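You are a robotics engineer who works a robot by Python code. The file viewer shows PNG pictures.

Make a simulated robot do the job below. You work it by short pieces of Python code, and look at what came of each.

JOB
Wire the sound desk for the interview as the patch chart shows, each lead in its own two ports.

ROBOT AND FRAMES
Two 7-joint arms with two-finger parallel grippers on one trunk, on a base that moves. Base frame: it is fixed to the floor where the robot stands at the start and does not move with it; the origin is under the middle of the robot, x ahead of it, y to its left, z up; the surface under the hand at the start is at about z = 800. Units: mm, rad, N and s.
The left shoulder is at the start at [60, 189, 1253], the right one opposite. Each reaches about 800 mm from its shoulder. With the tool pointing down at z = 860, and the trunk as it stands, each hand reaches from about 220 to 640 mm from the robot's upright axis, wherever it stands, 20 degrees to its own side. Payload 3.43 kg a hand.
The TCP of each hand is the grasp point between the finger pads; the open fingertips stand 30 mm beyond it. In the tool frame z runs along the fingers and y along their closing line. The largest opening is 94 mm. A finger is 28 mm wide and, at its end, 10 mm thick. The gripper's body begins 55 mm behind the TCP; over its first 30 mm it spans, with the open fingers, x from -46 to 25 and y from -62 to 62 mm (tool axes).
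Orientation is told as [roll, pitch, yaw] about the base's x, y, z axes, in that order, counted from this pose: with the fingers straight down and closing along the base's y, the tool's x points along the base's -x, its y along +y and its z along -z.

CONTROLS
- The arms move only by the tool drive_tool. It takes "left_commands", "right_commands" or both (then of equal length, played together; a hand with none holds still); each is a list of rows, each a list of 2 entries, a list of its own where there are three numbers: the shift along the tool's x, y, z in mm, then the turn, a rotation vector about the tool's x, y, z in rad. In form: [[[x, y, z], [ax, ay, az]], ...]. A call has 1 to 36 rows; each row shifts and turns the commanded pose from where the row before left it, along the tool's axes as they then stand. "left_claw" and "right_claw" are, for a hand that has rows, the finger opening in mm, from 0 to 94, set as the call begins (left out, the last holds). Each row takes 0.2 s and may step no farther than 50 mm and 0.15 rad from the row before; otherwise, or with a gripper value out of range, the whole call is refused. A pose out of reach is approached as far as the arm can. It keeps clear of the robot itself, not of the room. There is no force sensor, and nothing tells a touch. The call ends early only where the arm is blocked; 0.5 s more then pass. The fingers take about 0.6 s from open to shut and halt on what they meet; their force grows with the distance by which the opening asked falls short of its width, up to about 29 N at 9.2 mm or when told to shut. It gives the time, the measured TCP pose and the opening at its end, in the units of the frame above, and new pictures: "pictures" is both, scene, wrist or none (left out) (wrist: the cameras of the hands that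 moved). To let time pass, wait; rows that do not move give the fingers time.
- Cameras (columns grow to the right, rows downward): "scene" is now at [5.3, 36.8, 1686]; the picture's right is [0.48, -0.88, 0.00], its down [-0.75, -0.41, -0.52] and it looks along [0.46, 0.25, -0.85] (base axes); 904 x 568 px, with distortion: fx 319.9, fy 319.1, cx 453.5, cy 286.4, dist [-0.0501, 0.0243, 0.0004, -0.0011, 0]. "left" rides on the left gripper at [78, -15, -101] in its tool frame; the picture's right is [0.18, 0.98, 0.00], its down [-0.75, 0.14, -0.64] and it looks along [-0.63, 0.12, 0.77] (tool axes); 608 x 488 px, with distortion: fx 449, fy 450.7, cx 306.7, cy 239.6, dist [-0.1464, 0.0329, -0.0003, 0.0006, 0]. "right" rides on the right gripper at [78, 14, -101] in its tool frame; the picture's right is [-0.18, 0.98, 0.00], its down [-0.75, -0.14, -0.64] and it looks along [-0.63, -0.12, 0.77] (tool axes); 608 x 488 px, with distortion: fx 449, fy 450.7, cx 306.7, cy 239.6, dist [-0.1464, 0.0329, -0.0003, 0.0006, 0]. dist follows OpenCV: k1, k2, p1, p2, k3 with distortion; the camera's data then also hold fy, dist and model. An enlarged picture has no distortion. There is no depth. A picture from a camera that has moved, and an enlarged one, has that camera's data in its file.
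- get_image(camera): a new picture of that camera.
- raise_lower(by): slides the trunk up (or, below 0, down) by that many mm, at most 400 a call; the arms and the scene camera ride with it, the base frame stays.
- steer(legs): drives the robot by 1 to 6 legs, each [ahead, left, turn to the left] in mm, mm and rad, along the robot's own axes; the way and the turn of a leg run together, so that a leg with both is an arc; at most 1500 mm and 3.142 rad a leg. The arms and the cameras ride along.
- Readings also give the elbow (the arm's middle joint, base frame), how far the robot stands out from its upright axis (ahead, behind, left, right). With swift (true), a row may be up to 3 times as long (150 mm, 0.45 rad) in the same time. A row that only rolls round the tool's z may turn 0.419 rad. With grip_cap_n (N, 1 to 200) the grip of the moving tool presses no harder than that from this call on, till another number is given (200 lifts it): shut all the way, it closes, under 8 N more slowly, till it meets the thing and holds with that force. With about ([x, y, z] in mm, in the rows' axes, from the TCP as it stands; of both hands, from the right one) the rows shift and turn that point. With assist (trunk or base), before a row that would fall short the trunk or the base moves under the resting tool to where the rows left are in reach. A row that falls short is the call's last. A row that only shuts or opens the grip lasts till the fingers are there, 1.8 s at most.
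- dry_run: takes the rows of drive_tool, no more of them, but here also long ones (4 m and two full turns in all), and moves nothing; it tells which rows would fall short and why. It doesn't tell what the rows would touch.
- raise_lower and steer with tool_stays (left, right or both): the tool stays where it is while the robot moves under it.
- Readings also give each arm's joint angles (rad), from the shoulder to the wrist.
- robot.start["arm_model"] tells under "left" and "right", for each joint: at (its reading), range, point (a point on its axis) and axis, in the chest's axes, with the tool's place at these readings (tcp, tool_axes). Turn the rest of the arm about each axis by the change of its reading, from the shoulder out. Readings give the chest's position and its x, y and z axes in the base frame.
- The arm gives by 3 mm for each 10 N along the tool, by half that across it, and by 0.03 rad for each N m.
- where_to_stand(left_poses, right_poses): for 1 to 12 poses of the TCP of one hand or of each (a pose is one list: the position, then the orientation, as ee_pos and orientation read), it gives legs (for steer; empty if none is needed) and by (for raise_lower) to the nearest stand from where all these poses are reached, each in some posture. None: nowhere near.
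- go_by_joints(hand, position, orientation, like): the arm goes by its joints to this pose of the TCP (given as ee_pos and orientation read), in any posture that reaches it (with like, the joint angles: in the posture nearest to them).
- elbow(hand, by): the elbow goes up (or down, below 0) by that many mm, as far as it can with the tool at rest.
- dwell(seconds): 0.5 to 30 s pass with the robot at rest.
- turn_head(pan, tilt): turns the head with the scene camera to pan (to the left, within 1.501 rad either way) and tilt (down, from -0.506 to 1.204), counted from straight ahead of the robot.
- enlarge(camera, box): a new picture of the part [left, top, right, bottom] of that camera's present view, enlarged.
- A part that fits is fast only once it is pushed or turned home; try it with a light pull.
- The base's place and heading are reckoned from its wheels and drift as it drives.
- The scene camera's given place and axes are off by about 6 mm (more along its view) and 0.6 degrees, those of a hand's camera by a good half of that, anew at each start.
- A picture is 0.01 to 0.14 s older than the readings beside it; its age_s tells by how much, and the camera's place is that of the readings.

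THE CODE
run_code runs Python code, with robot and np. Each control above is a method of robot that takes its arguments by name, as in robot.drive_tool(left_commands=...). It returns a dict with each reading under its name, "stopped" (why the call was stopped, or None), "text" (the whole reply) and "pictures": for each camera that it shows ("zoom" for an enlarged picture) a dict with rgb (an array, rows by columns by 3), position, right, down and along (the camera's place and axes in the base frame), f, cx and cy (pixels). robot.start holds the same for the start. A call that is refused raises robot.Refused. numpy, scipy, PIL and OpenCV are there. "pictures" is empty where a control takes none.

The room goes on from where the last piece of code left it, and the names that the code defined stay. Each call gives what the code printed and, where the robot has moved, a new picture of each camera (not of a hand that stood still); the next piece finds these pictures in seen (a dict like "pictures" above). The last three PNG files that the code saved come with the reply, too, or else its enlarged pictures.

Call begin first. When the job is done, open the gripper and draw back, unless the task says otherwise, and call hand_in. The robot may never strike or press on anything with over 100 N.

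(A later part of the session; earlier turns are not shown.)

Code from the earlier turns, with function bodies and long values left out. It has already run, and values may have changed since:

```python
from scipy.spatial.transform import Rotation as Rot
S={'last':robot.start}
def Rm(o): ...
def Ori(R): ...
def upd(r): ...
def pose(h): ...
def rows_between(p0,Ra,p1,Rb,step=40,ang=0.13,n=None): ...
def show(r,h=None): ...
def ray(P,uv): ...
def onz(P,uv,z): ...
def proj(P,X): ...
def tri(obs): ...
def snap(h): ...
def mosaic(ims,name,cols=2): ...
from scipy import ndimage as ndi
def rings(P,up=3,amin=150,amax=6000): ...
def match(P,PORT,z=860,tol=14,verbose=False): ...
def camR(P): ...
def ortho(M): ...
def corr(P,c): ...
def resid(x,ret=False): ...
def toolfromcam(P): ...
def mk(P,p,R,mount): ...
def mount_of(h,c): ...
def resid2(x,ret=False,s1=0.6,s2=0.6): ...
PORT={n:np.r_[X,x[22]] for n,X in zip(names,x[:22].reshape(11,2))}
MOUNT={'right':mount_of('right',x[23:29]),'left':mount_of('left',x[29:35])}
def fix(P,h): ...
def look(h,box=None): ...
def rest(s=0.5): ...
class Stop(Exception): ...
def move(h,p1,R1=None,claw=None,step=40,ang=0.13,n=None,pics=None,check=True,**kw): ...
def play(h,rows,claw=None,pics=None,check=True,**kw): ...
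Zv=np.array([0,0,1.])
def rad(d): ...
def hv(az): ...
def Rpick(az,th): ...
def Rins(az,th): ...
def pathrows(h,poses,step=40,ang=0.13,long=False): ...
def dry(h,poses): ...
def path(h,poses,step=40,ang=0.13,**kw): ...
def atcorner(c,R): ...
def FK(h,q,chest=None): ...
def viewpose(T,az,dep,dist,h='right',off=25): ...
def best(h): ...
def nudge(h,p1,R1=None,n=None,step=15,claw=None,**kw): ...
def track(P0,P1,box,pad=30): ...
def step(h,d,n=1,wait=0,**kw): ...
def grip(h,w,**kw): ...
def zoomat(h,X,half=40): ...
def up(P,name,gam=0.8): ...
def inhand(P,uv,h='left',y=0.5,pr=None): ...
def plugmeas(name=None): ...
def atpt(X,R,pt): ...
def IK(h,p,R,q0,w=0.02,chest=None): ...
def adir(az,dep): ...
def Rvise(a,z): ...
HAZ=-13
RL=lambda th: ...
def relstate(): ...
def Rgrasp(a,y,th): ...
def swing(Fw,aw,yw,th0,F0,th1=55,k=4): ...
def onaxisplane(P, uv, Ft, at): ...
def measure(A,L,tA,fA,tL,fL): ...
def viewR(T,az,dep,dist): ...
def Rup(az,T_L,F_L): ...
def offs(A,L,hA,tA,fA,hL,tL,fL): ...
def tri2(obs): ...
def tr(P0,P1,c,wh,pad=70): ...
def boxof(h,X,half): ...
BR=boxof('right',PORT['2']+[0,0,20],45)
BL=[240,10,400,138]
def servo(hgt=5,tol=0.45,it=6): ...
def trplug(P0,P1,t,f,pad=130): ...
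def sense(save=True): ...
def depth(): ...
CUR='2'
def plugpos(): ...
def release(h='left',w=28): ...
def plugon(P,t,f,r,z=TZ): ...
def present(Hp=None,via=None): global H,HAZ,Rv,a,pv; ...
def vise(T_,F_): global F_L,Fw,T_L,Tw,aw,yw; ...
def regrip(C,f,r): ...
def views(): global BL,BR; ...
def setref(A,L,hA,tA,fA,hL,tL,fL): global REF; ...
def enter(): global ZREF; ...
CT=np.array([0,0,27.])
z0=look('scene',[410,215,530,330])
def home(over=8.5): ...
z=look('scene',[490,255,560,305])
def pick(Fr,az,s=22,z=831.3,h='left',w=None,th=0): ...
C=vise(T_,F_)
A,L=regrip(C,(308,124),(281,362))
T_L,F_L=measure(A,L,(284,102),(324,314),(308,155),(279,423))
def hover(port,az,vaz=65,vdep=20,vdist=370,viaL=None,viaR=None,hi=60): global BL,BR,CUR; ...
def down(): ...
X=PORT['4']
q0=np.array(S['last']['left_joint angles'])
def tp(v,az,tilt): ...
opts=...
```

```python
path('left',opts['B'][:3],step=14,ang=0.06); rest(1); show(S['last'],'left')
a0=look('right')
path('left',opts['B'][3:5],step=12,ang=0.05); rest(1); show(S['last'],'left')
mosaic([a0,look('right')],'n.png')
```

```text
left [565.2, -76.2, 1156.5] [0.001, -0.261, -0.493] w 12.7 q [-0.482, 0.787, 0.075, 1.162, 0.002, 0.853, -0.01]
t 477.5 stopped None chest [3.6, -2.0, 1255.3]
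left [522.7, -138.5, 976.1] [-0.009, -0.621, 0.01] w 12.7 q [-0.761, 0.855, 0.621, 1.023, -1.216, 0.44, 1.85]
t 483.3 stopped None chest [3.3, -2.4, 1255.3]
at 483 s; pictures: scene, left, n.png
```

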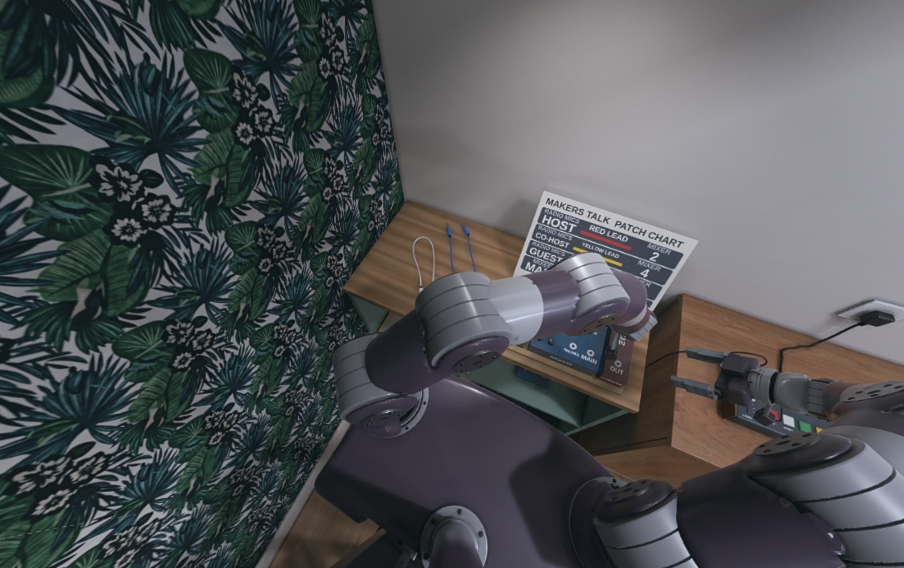

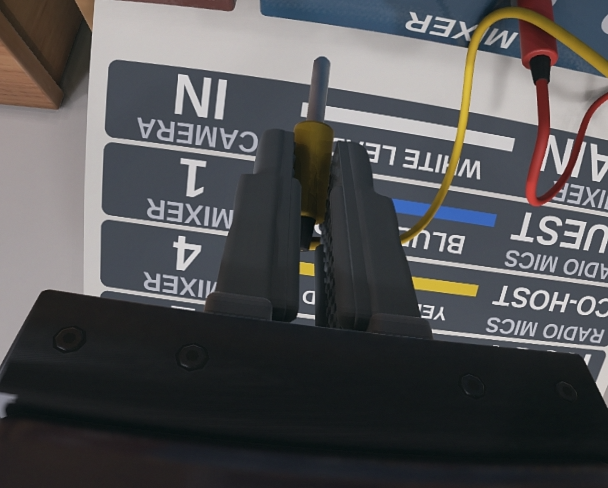

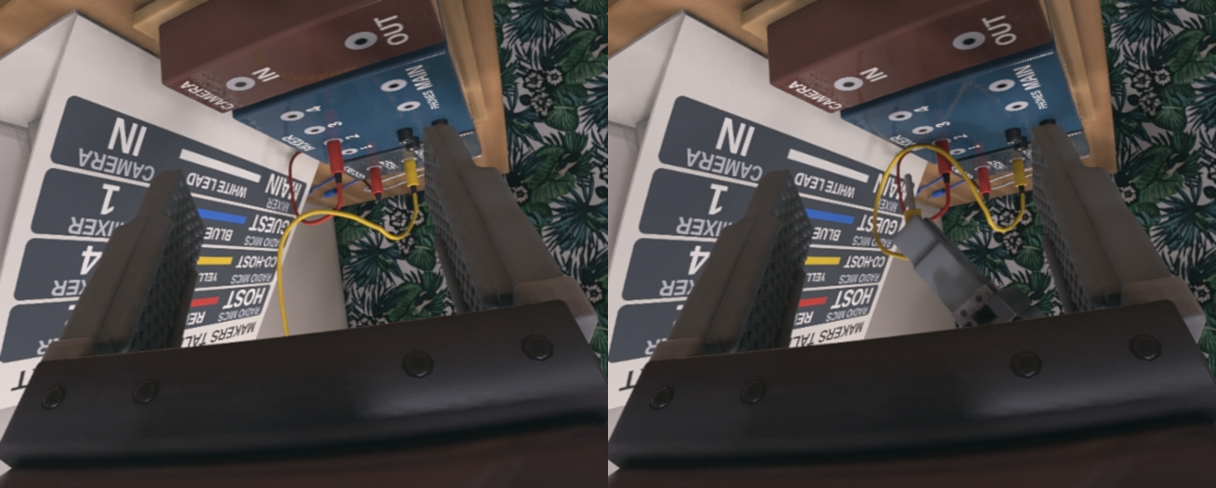

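```python
seq=[tp((550,-125,1030),0,30),tp((570,-80,1130),-10,22),tp((640,-50,1135),-5,32),tp((665,-70,1070),0,38),tp((650,-120,1000),0,38)]
print(dry('left',seq))
path('left',seq[:3],step=12,ang=0.05); rest(1); a0=look('right',[200,90,460,298])
path('left',seq[3:],step=10,ang=0.05); rest(1); show(S['last'],'left')
mosaic([a0,look('right',[200,90,460,298])],'n.png')
```

```text
every row is in reach
left [633.7, -120.0, 1066.2] [-0.005, -0.667, -0.003] w 12.7 q [-0.602, 1.005, 0.272, 0.895, -0.775, 0.517, 1.197]
t 495.1 stopped None chest [3.7, -2.2, 1255.3]
at 495 s; pictures: scene, left, n.png
```

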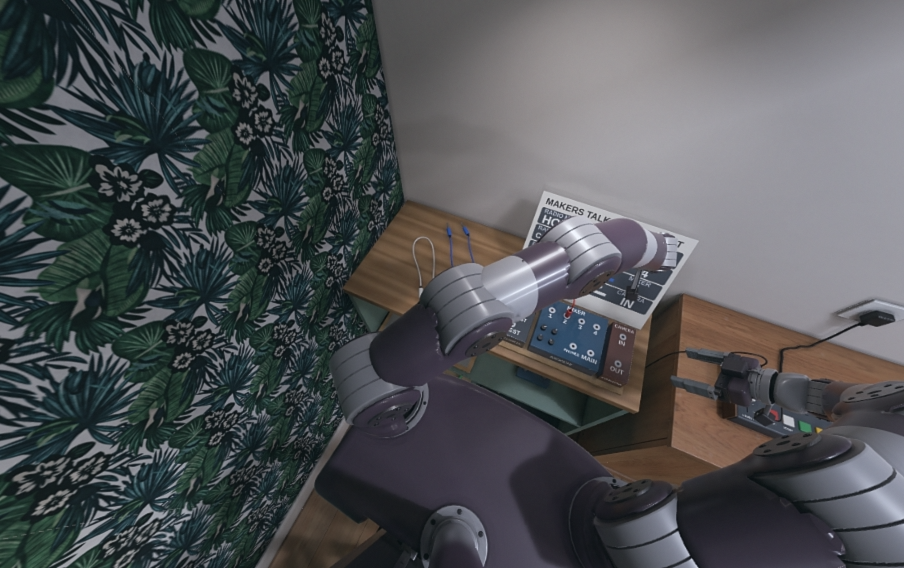

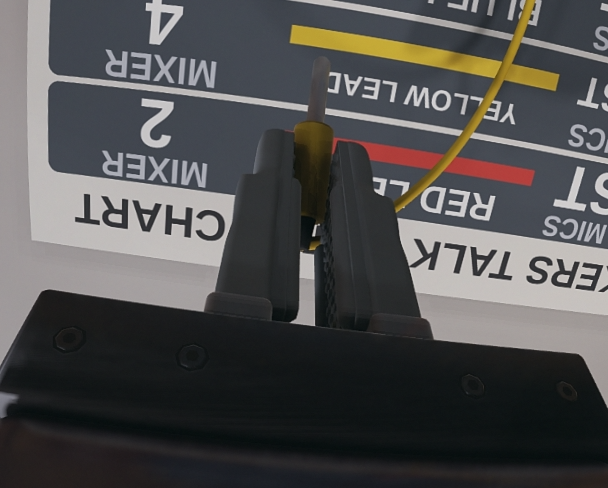

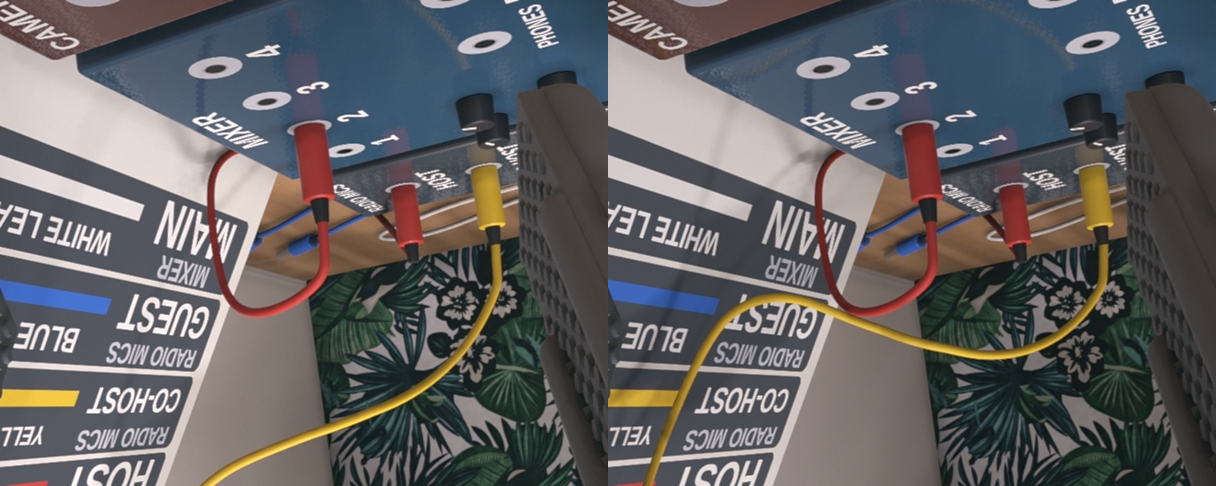

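```python
path('left',[tp((625,-140,935),0,36),tp((580,-142,905),0,35.4),tp(X+[0,0,30],0,35.4)],step=10,ang=0.05); rest(1); show(S['last'],'left')
a0=look('right',[200,90,460,298]); up(a0,'n.png')
CUR='4'; A,L=down()
```

```text
left [521.0, -141.3, 955.3] [0.002, -0.614, 0.006] w 12.7 q [-0.768, 0.927, 0.646, 0.935, -1.21, 0.445, 1.848]
t 500.3 stopped None chest [3.2, -2.3, 1260.0]
pred right [[290.0, 109.0], [312.0, 193.0], [336.0, 382.0]] left [[305.0, 94.0], [305.0, 199.0], [275.0, 467.0]]
at 502 s; pictures: scene, left, n.png, m.png
```

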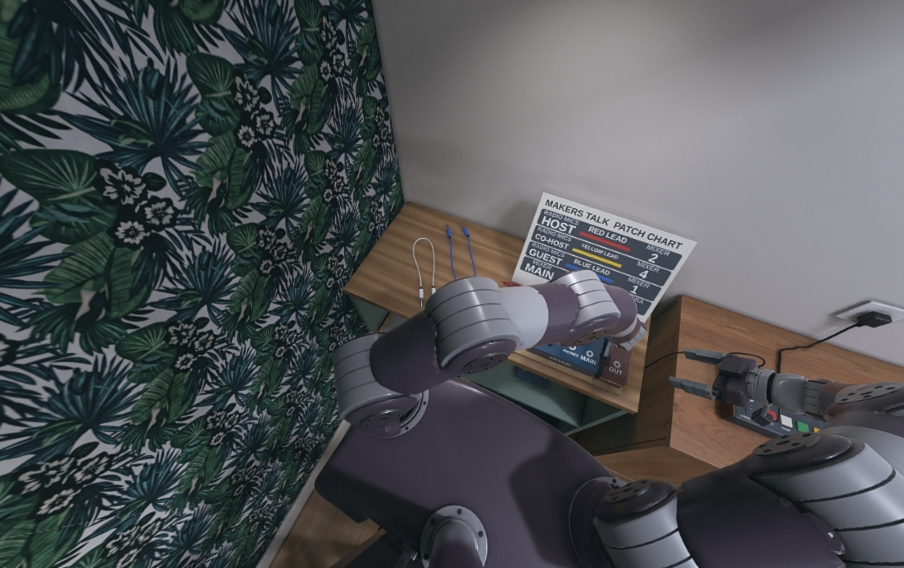

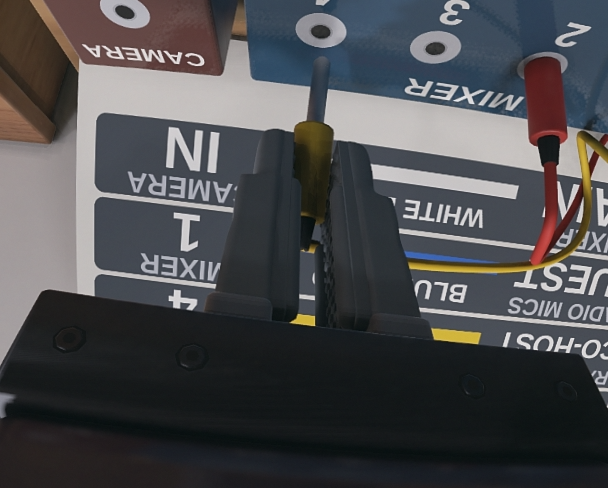

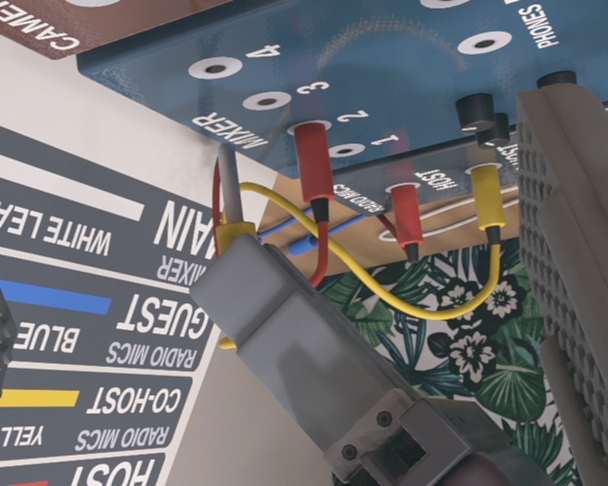

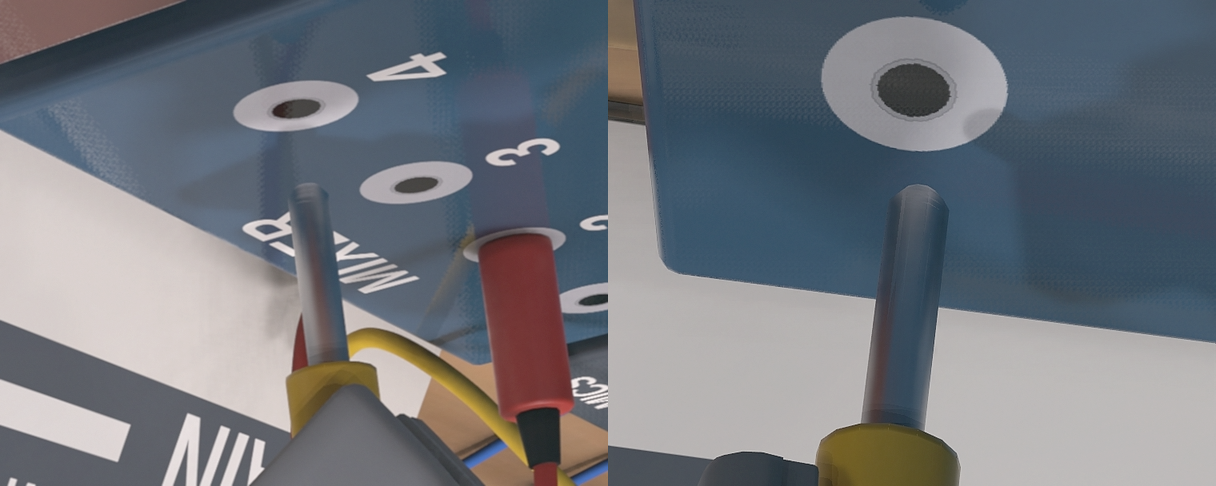

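```python
setref(A,L,(296,108),(308,187),(332,376),(306,90),(312,193),(281,460))
enter()
```

```text
hole [ 533.949 -141.692  860.613] 0.06 tip-hole [ 0.274  1.816 11.81 ] 0.05 lean deg [0.035 0.288] 0.01 len 29.8
tip-hole [ 0.27  1.82 11.81] q [1. 1. 1.] 0.06 0.05
tip-hole [0.86 0.78 5.22] q [1.   0.99 0.95] 0.52 0.49
tip-hole [0.78 0.78 5.28] q [1.   0.99 0.95] 0.52 0.49
tip-hole [-0.39 -0.41  5.25] q [1.   0.99 0.96] 0.12 0.04
tip-hole [ 0.33 -0.03  5.93] q [1.   1.   0.97] 0.28 0.23
to go [-0.904  0.129 23.549]
at 507 s; pictures: scene, left, m.png, n.png
```

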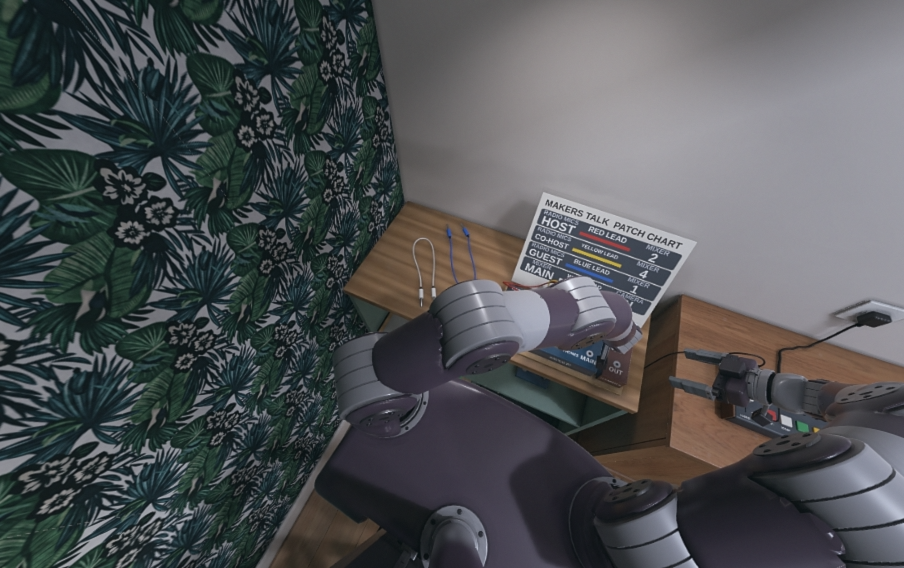

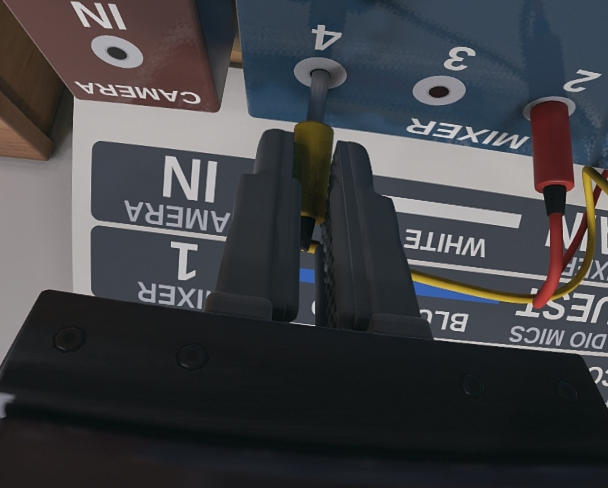

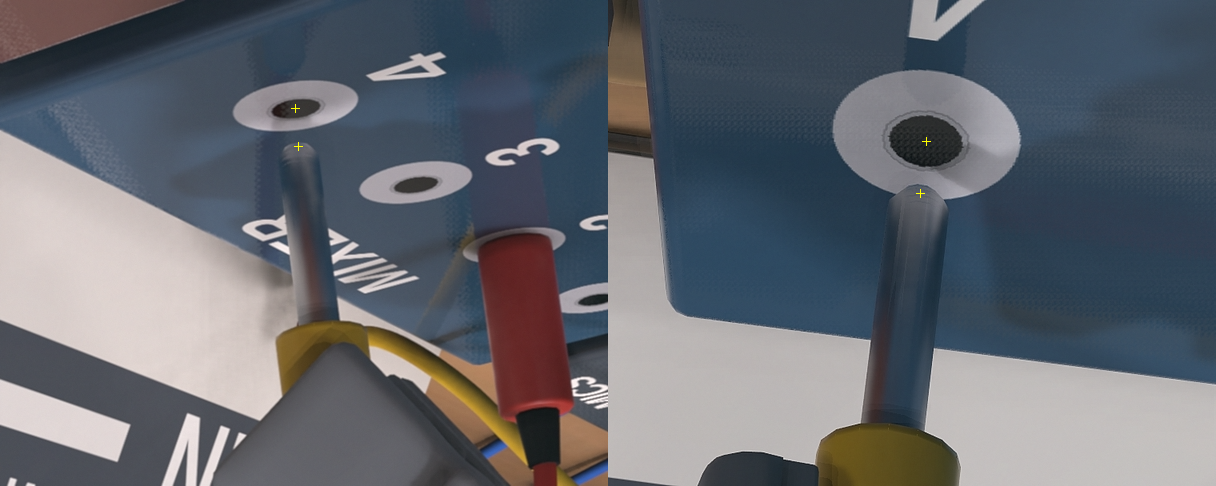

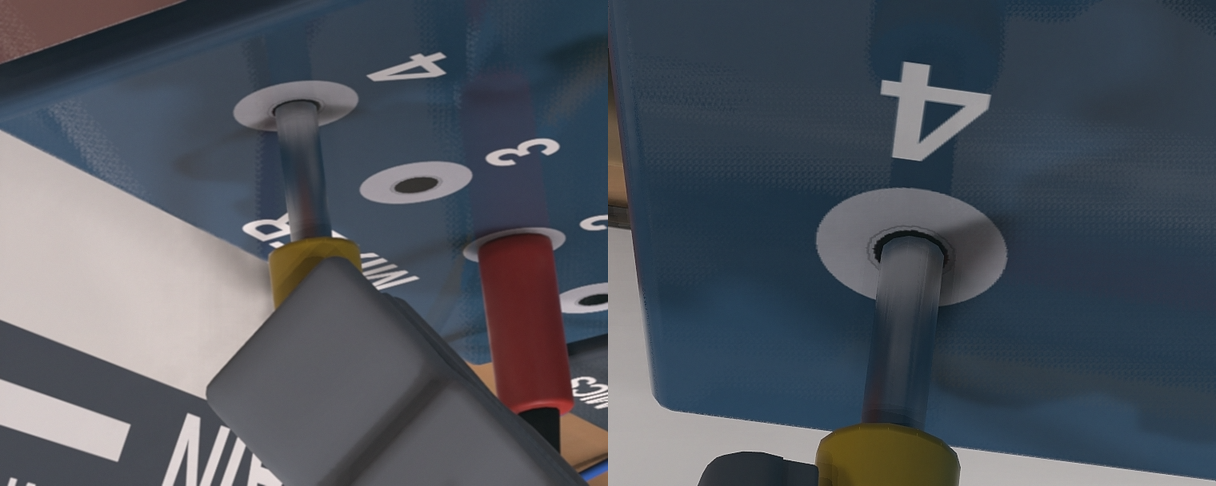

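```python
home()
```

```text
cmd 18.0 meas [ 0.1 -0.1 19.2]
cmd 12.0 meas [-1.1  0.2 12.7]
cmd 8.0 meas [-1.   0.4 11.3]
cmd 4.0 meas [-1.1 -0.7  8. ]
cmd 1.0 meas [-0.7 -0.4  3.9]
cmd -2.0 meas [-0.5 -0.5  1.2]
cmd -4.5 meas [-0.2 -0.3 -0.1]
cmd -6.5 meas [-1.1 -0.1 -0.3]
cmd -8.5 meas [-1.2  0.1 -1.1]
cmd -3.5 meas [-0.9 -0.3 -0.6]
cmd 1.0 meas [-0.6  0.4 -0.3]
at 520 s; pictures: scene, left, n.png
```

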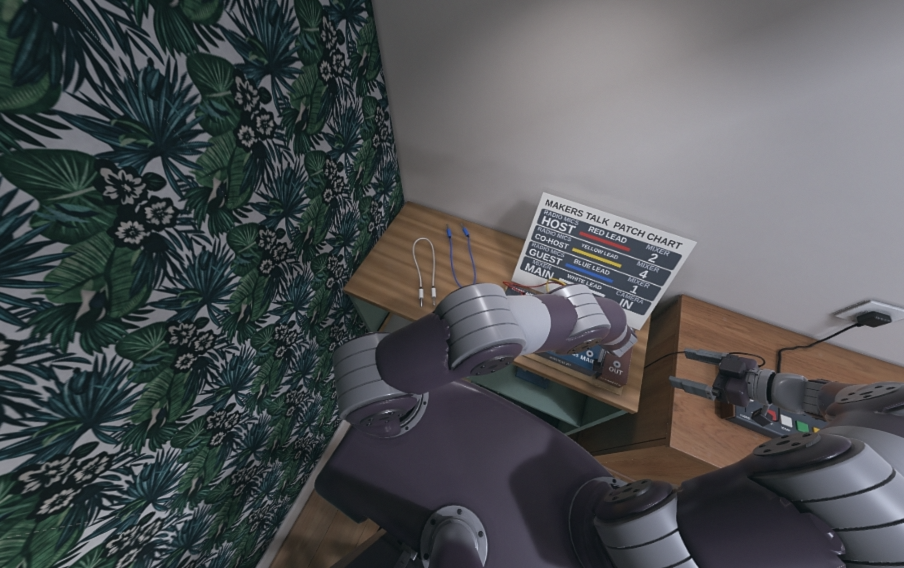

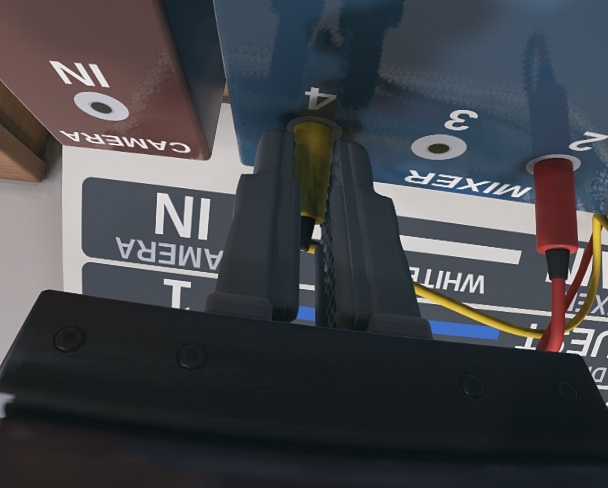

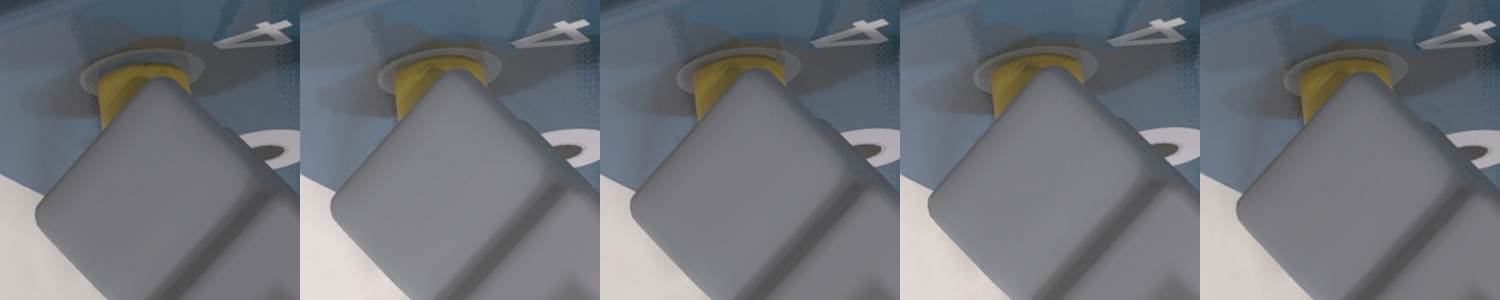

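```python
release(); rest(); a0=look('right',BR); a1=look('right',[200,90,460,298]); mosaic([a0,a1],'n.png')
seq=[((450,-110,1060),Rins(-5,75)),((420,0,1090),Rins(-15,90)),((420,200,1080),Rins(5,90)),((600,370,960),Rins(20,78))]
print(dry('left',seq))
path('left',seq,claw=70,step=30,ang=0.08); rest(); show(S['last'],'left')
L=look('left'); z=look('scene',[470,220,660,370]); up(z,'a.png')
```

```text
left width 27.7 None
every row is in reach
left [597.3, 370.0, 959.6] [-0.001, -0.208, 0.353] w 70.0 q [0.326, 1.107, 0.272, 0.97, -0.003, 0.583, 0.028]
t 530.7 stopped None chest [3.3, 0.2, 1258.4]
at 531 s; pictures: scene, left, n.png, a.png
```

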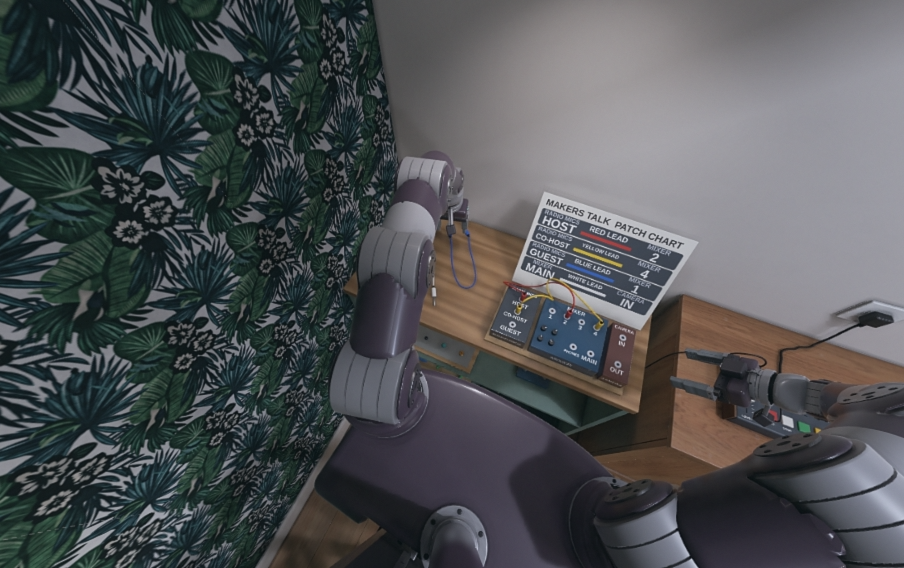

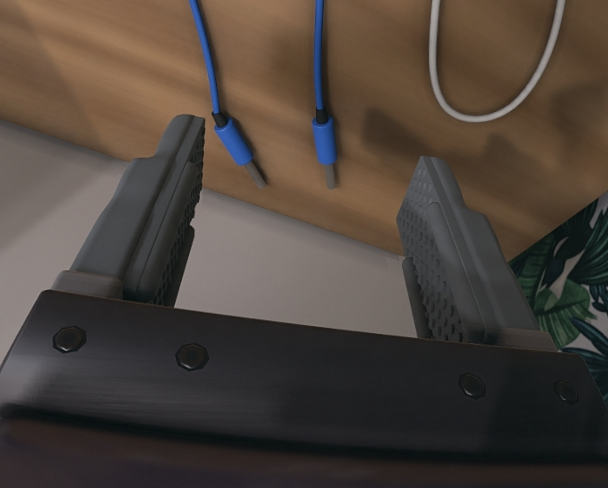

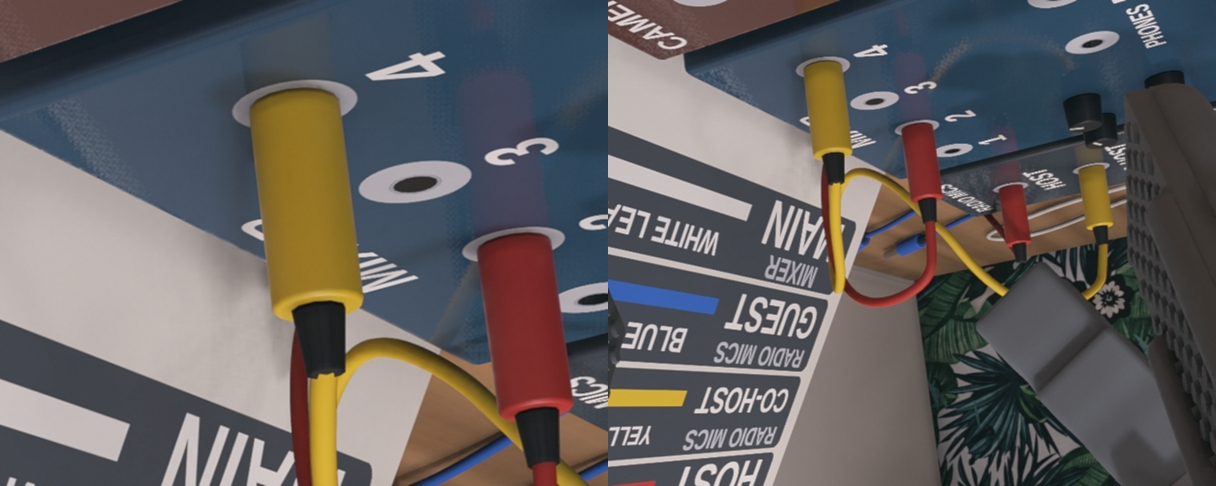

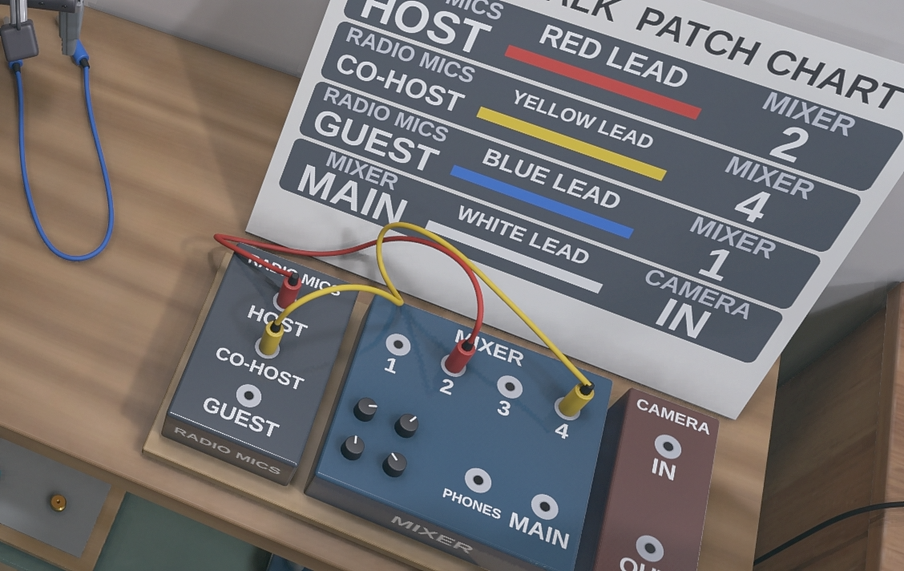

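```python
FL_,azL=plugon(L,(332,188),(328,160),(322,121)); FR_,azR=plugon(L,(265,186),(246,161),(225,124))
print('back edge',onz(L,[(10,122),(120,158),(300,222),(400,256)],800))
for th in (20,30,40):
    R=Rpick(azL,th); c=FL_-hv(azL)*30; c[2]=801.5; p,_=atcorner(c,R)
    for s in (1,-1):
        q,e=IK('left',p,R,np.array([0.3,1.4,0,0.9,0,0.6,2.6*s])); print(th,s,q.round(2),round(e,3),'cam',(p+R@MOUNT['left'][0]).round())
```

```text
T [712.525 452.614 805.   ] F [688.444 433.527 808.   ] R [661.279 411.505 810.   ] az 38.7 len 30.9 35.0
T [738.312 409.257 805.   ] F [720.433 385.542 808.   ] R [696.725 359.673 810.   ] az 50.0 len 29.9 35.1
back edge [[784.198 222.379 800.   ]
 [775.673 304.76  800.   ]
 [765.201 455.113 800.   ]
 [755.832 555.525 800.   ]]
20 1 [ 0.42  1.75 -0.22  0.89  0.35  0.28  3.  ] 7.764 cam [689. 453. 958.]
20 -1 [ 0.33  1.96 -0.22  0.34 -0.18  0.69 -2.68] 2.863 cam [689. 453. 958.]
30 1 [ 0.3   2.   -0.22  0.34  2.78 -0.55  0.64] 0.475 cam [667. 436. 963.]
30 -1 [ 0.3   2.   -0.22  0.34 -0.36  0.55 -2.5 ] 0.48 cam [667. 436. 963.]
40 1 [ 0.27  1.83 -0.17  0.77  1.81 -0.26  1.64] 0.0 cam [645. 418. 963.]
40 -1 [ 0.27  1.75  0.39  0.03 -0.7   0.4  -2.16] 0.0 cam [645. 418. 963.]
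at 531 s; pictures: none, as the robot has not moved
```

```python
path('left',[((500,275,940),Rpick(170,0)),((498,272,880),Rpick(120,0))],claw=30,step=25,ang=0.1); rest(); show(S['last'],'left'); L=look('left')
def cablepts(P,col):
    im=P['rgb'].astype(int); r,g,b=im[...,0],im[...,1],im[...,2]
    m={'blue':(b>r+45)&(b>g+25),'white':(np.abs(r-b)<22)&(r>135)&(np.abs(r-g)<15)}[col]
    m=ndi.binary_opening(m,iterations=2); v,u=np.nonzero(m); return onz(P,np.c_[u,v],803.2)
Bp=cablepts(L,'blue'); d=hv(30); s=Bp@d; ap=Bp[s<s.min()+4.5].mean(0); print(ap)
```

```text
left [499.2, 270.5, 878.1] [-0.001, -0.001, -1.05] w 30.2 q [0.187, 1.037, 0.464, 1.199, 0.002, 0.438, -1.239]
t 534.8 stopped None chest [3.1, -0.1, 1258.4]
[501.405 259.221 803.2  ]
at 535 s; pictures: scene, left
```

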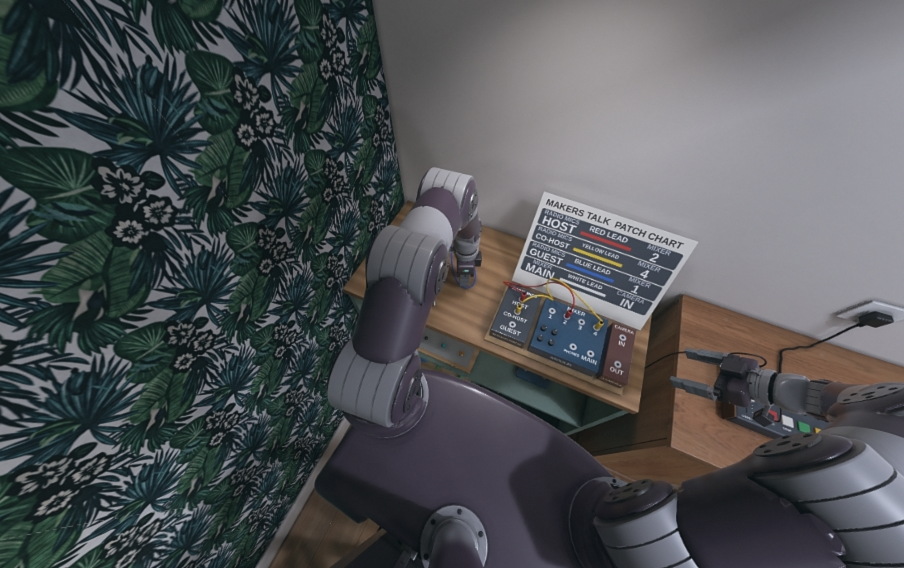

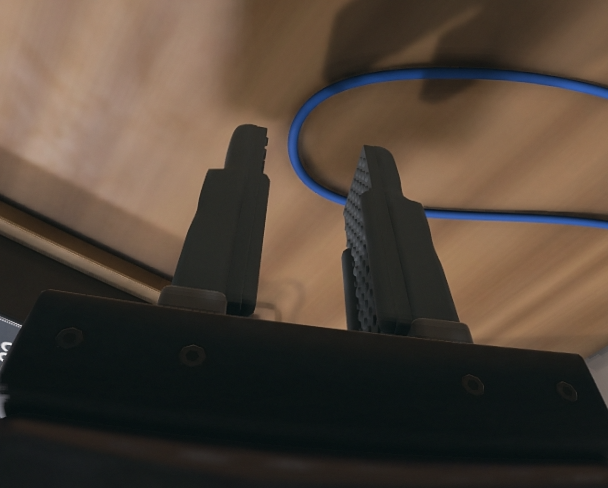

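```python
def pinch(pp,az,w=22):
    Rg=Rpick(az,0)
    nudge('left',np.r_[pp[:2],845],Rg,claw=w); rest()
    p,R=best('left'); e=np.r_[pp[:2],832]-p; e[:2]*=0.6; step('left',e,n=3,wait=0.5); p=best('left')[0]; print(p)
    step('left',(0,0,829.8-p[2]),wait=0.5); print(best('left')[0])
    a0=look('left'); grip('left',0); rest(1.0)
    step('left',(0,0,30),n=6,wait=0.5); print(S['last']['left_width']); mosaic([a0,look('left')],'k.png')
    if S['last']['left_width']<2.5: raise Stop('no cable')
pinch(ap+hv(30)*1.5,122)
```

```text
[504.905 258.929 829.861]
[504.903 258.926 829.862]
left width 3.6 None
3.6
at 543 s; pictures: scene, left, k.png
```

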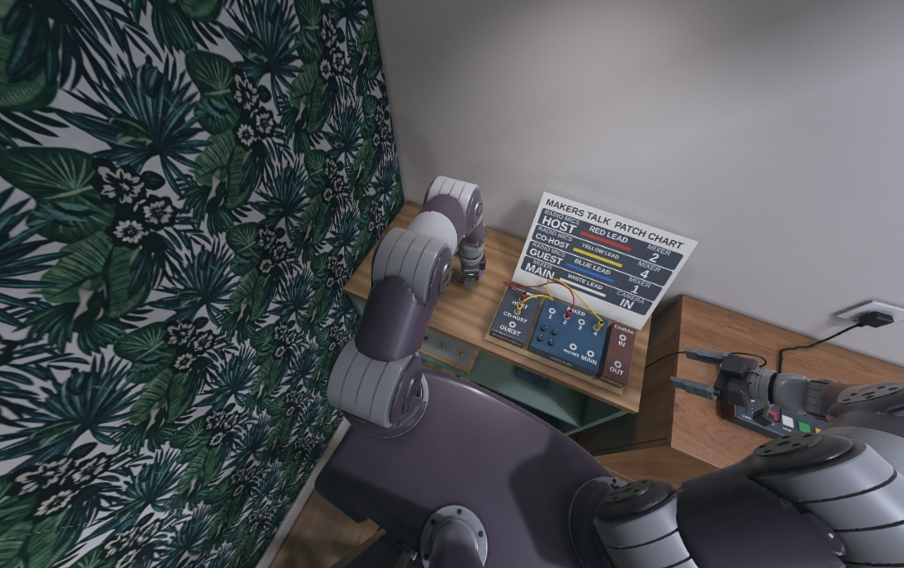

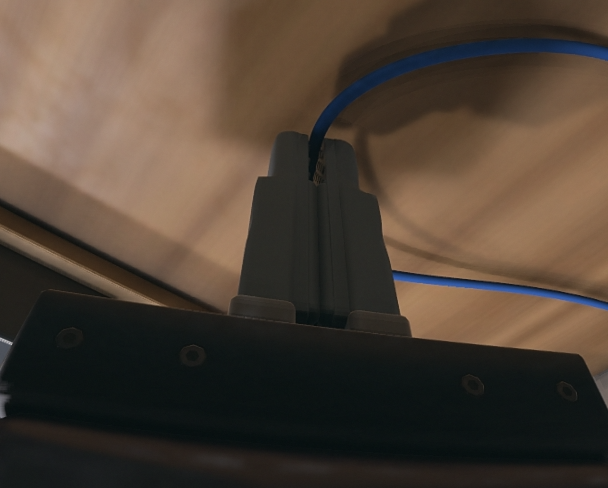

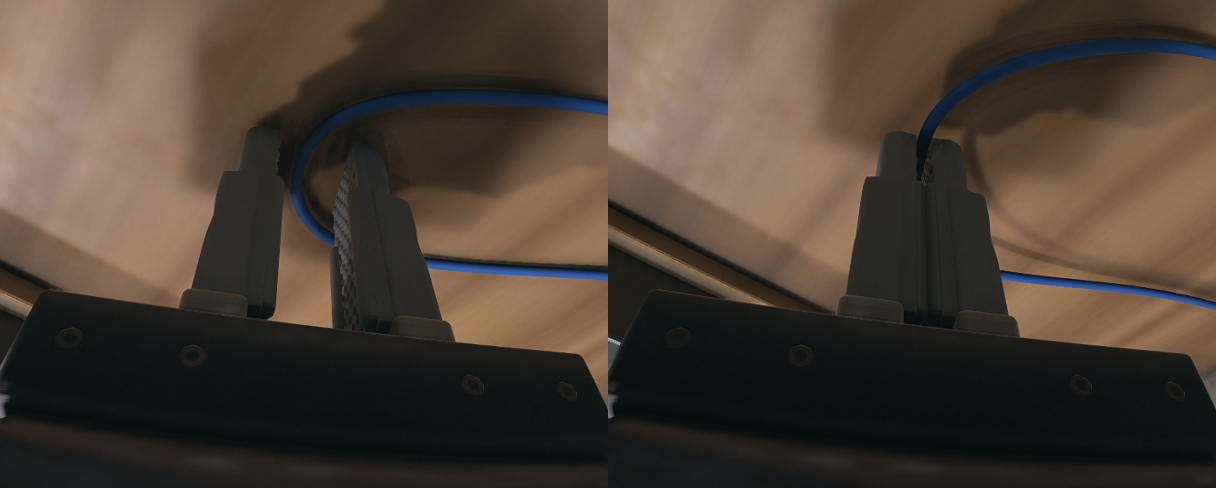

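```python
path('left',[atpt((530,280,960),Rpick(122,0),CT),atpt((545,295,1060),Rpick(122,0),CT),atpt((535,290,1125),Rpick(122,0),CT)],step=8); rest(1)
z0=look('scene',[390,190,550,330]); up(z0,'a.png')
path('left',[atpt((490,265,1125),Rpick(200,0),CT),atpt((440,235,1125),Rpick(275,0),CT)],step=8,ang=0.06); rest(5); show(S['last'],'left')
z=look('scene',[410,215,530,330]); up(z,'b.png')
```

```text
Traceback (most recent call last):
  File "code96", line 2, in <module>
    path('left',[atpt((530,280,960),Rpick(122,0),CT),atpt((545,295,1060),Rpick(122,0),CT),atpt((535,290,1125),Rpick(122,0),CT)],step=8); rest(1)
    ~~~~^^^^^^^^^^^^^^^^^^^^^^^^^^^^^^^^^^^^^^^^^^^^^^^^^^^^^^^^^^^^^^^^^^^^^^^^^^^^^^^^^^^^^^^^^^^^^^^^^^^^^^^^^^^^^^^^^^^^^^^^^^^^^^^
  File "code13", line 21, in path
    if 'every row is in reach' not in t: raise Stop('DRY: '+t)
                                         ^^^^^^^^^^^^^^^^^^^^^
Stop: DRY: left hand would fall short: row 3 (row 3: joint 6 at its end (1 is at the shoulder); short by 12.0 mm and 0.0 rad; the last pose is in reach with the trunk moved by 50.0 mm; with assist the robot looks for a place from which the rows are in reach)
at 543 s; pictures: scene
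```

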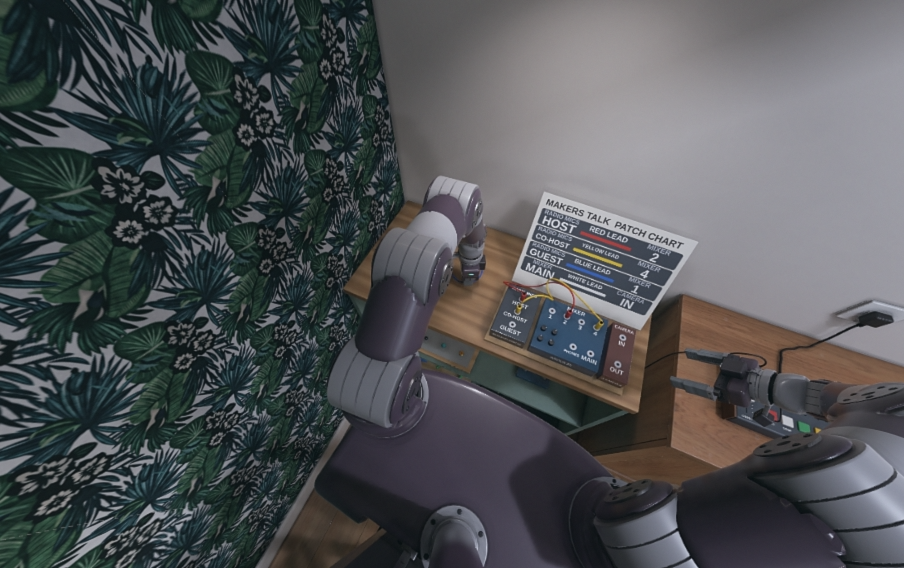

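```python
path('left',[atpt((525,278,960),Rpick(122,0),CT),atpt((520,280,1060),Rpick(122,0),CT),atpt((490,270,1120),Rpick(122,0),CT)],step=8); rest(1)
z0=look('scene',[390,190,550,330]); up(z0,'a.png')
path('left',[atpt((465,255,1120),Rpick(200,0),CT),atpt((440,235,1120),Rpick(275,0),CT)],step=8,ang=0.06); rest(5); show(S['last'],'left')
z=look('scene',[410,215,530,330]); up(z,'b.png')
```

```text
left [439.3, 234.9, 1144.6] [-0.001, 0.0, 1.656] w 3.7 q [0.122, 0.25, 0.407, 1.696, 0.002, 0.785, 1.531]
t 569.1 stopped None chest [2.4, -1.1, 1257.3]
at 569 s; pictures: scene, left, a.png, b.png
```

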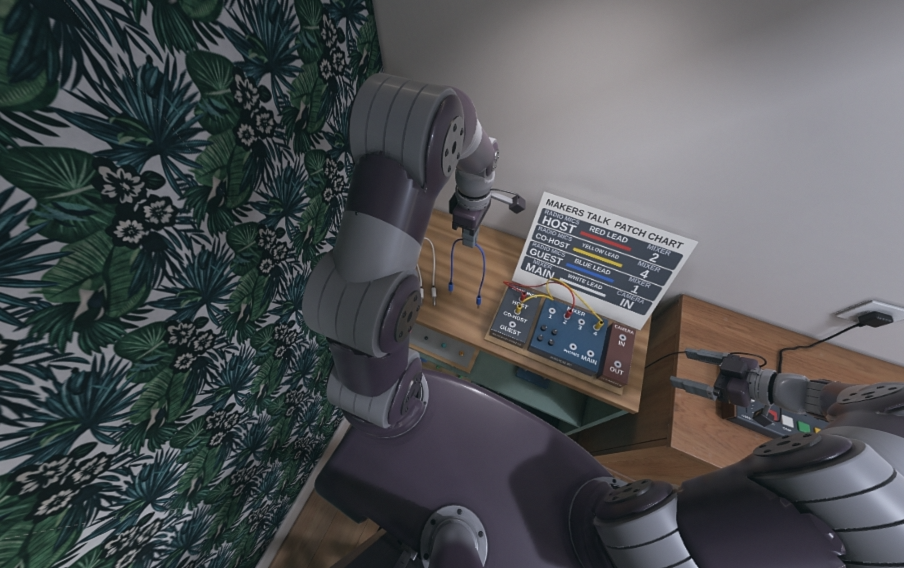

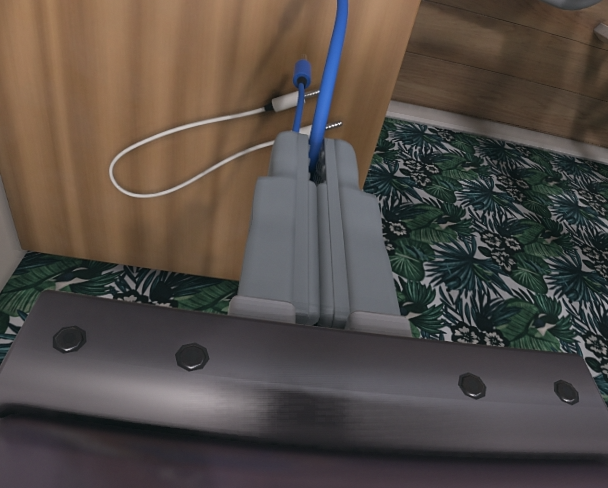

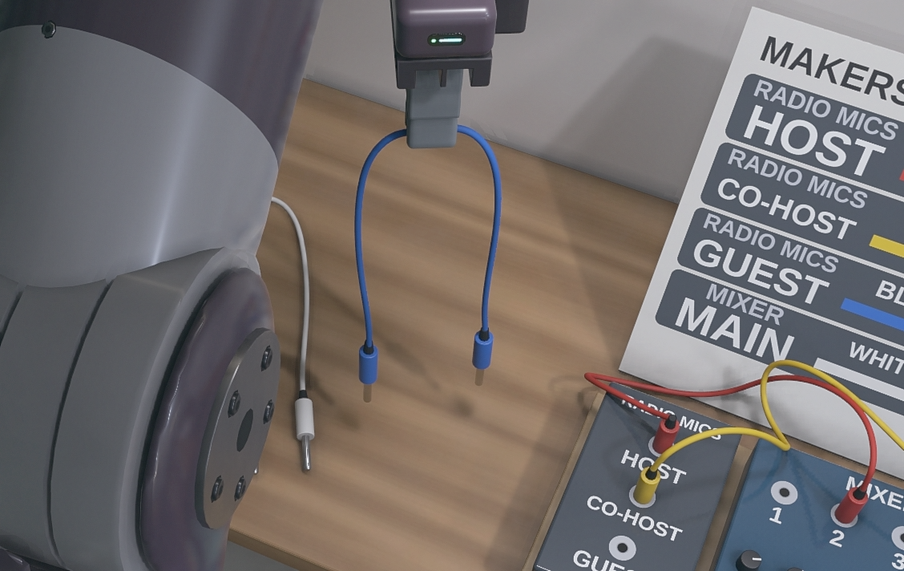

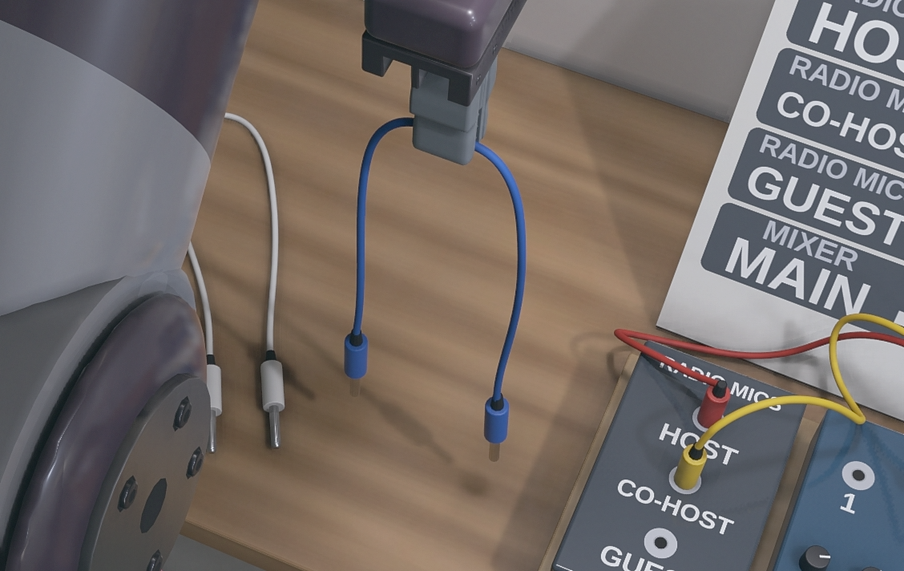

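```python
def tiltx(R,deg,az=5): return Rot.from_rotvec(-rad(deg)*hv(az+90)).as_matrix()@R
Rl=Rpick(277,0)
seq=[atpt((412,238,1100),Rl,CT),atpt((410,238,1066),Rl,CT)]
path('left',seq,step=4); rest(2)
path('left',[atpt((445,240,1048),Rl,CT),atpt((505,244,1005),tiltx(Rl,5),CT),atpt((575,250,935),tiltx(Rl,10),CT)],step=6); rest(1)
z=look('scene',[410,215,530,330]); up(z,'b.png')
```

```text
at 587 s; pictures: scene, left, b.png
```

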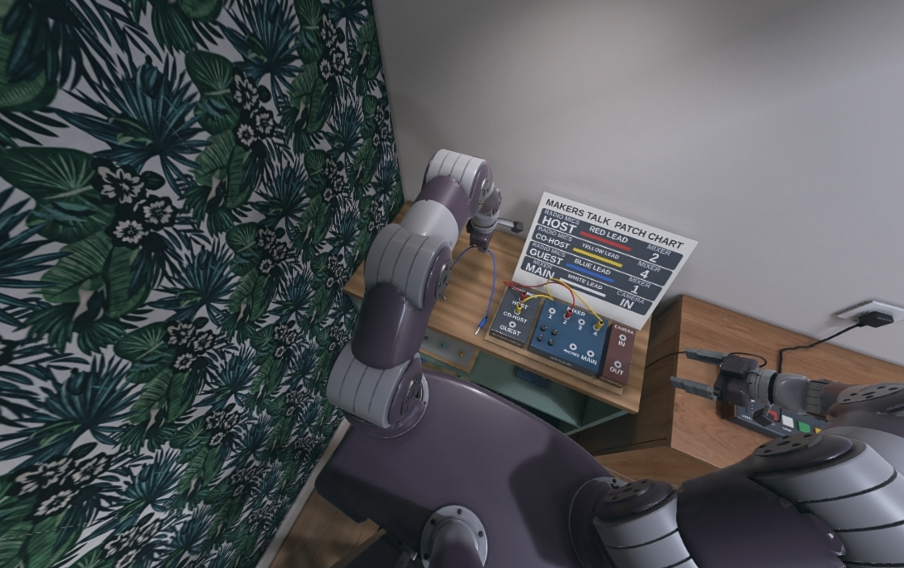

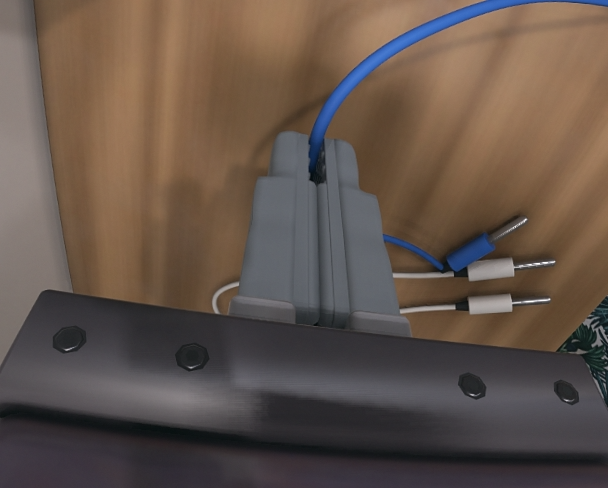

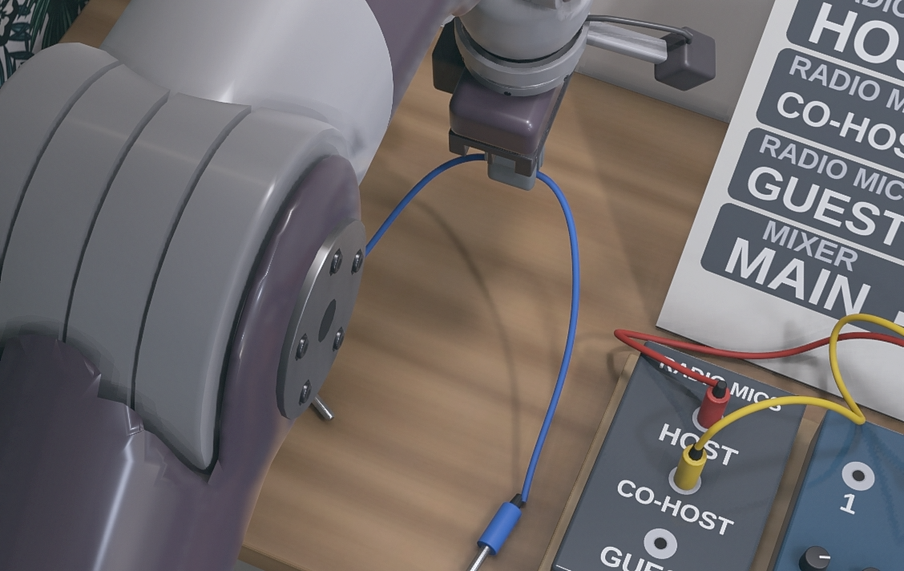

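```python
seq=[atpt((655,256,915),tiltx(Rl,18),CT),atpt((690,259,850),tiltx(Rl,25),CT),atpt((692,259,815),tiltx(Rl,25),CT)]
print(dry('left',seq))
path('left',seq,step=7); rest(1); show(S['last'],'left')
z0=look('scene',[410,215,530,330]); up(z0,'a.png')
grip('left',24); rest(1)
p,R=best('left')
path('left',[(p+[-15,0,70],R),((560,260,1000),Rpick(240,0)),((450,250,985),Rpick(185,0))],step=20,ang=0.1); grip('left',94); rest(1)
L=look('left'); z=look('scene',[410,215,530,330]); up(z,'b.png')
```

```text
every row is in reach
left [682.0, 258.1, 838.7] [-0.433, 0.012, 1.688] w 3.6 q [0.117, 1.7, 0.084, 0.469, 0.031, 0.454, 1.548]
t 594.7 stopped None chest [3.1, -0.4, 1257.3]
left width 23.6 None
left width 93.7 None
at 603 s; pictures: scene, left, a.png, b.png
```

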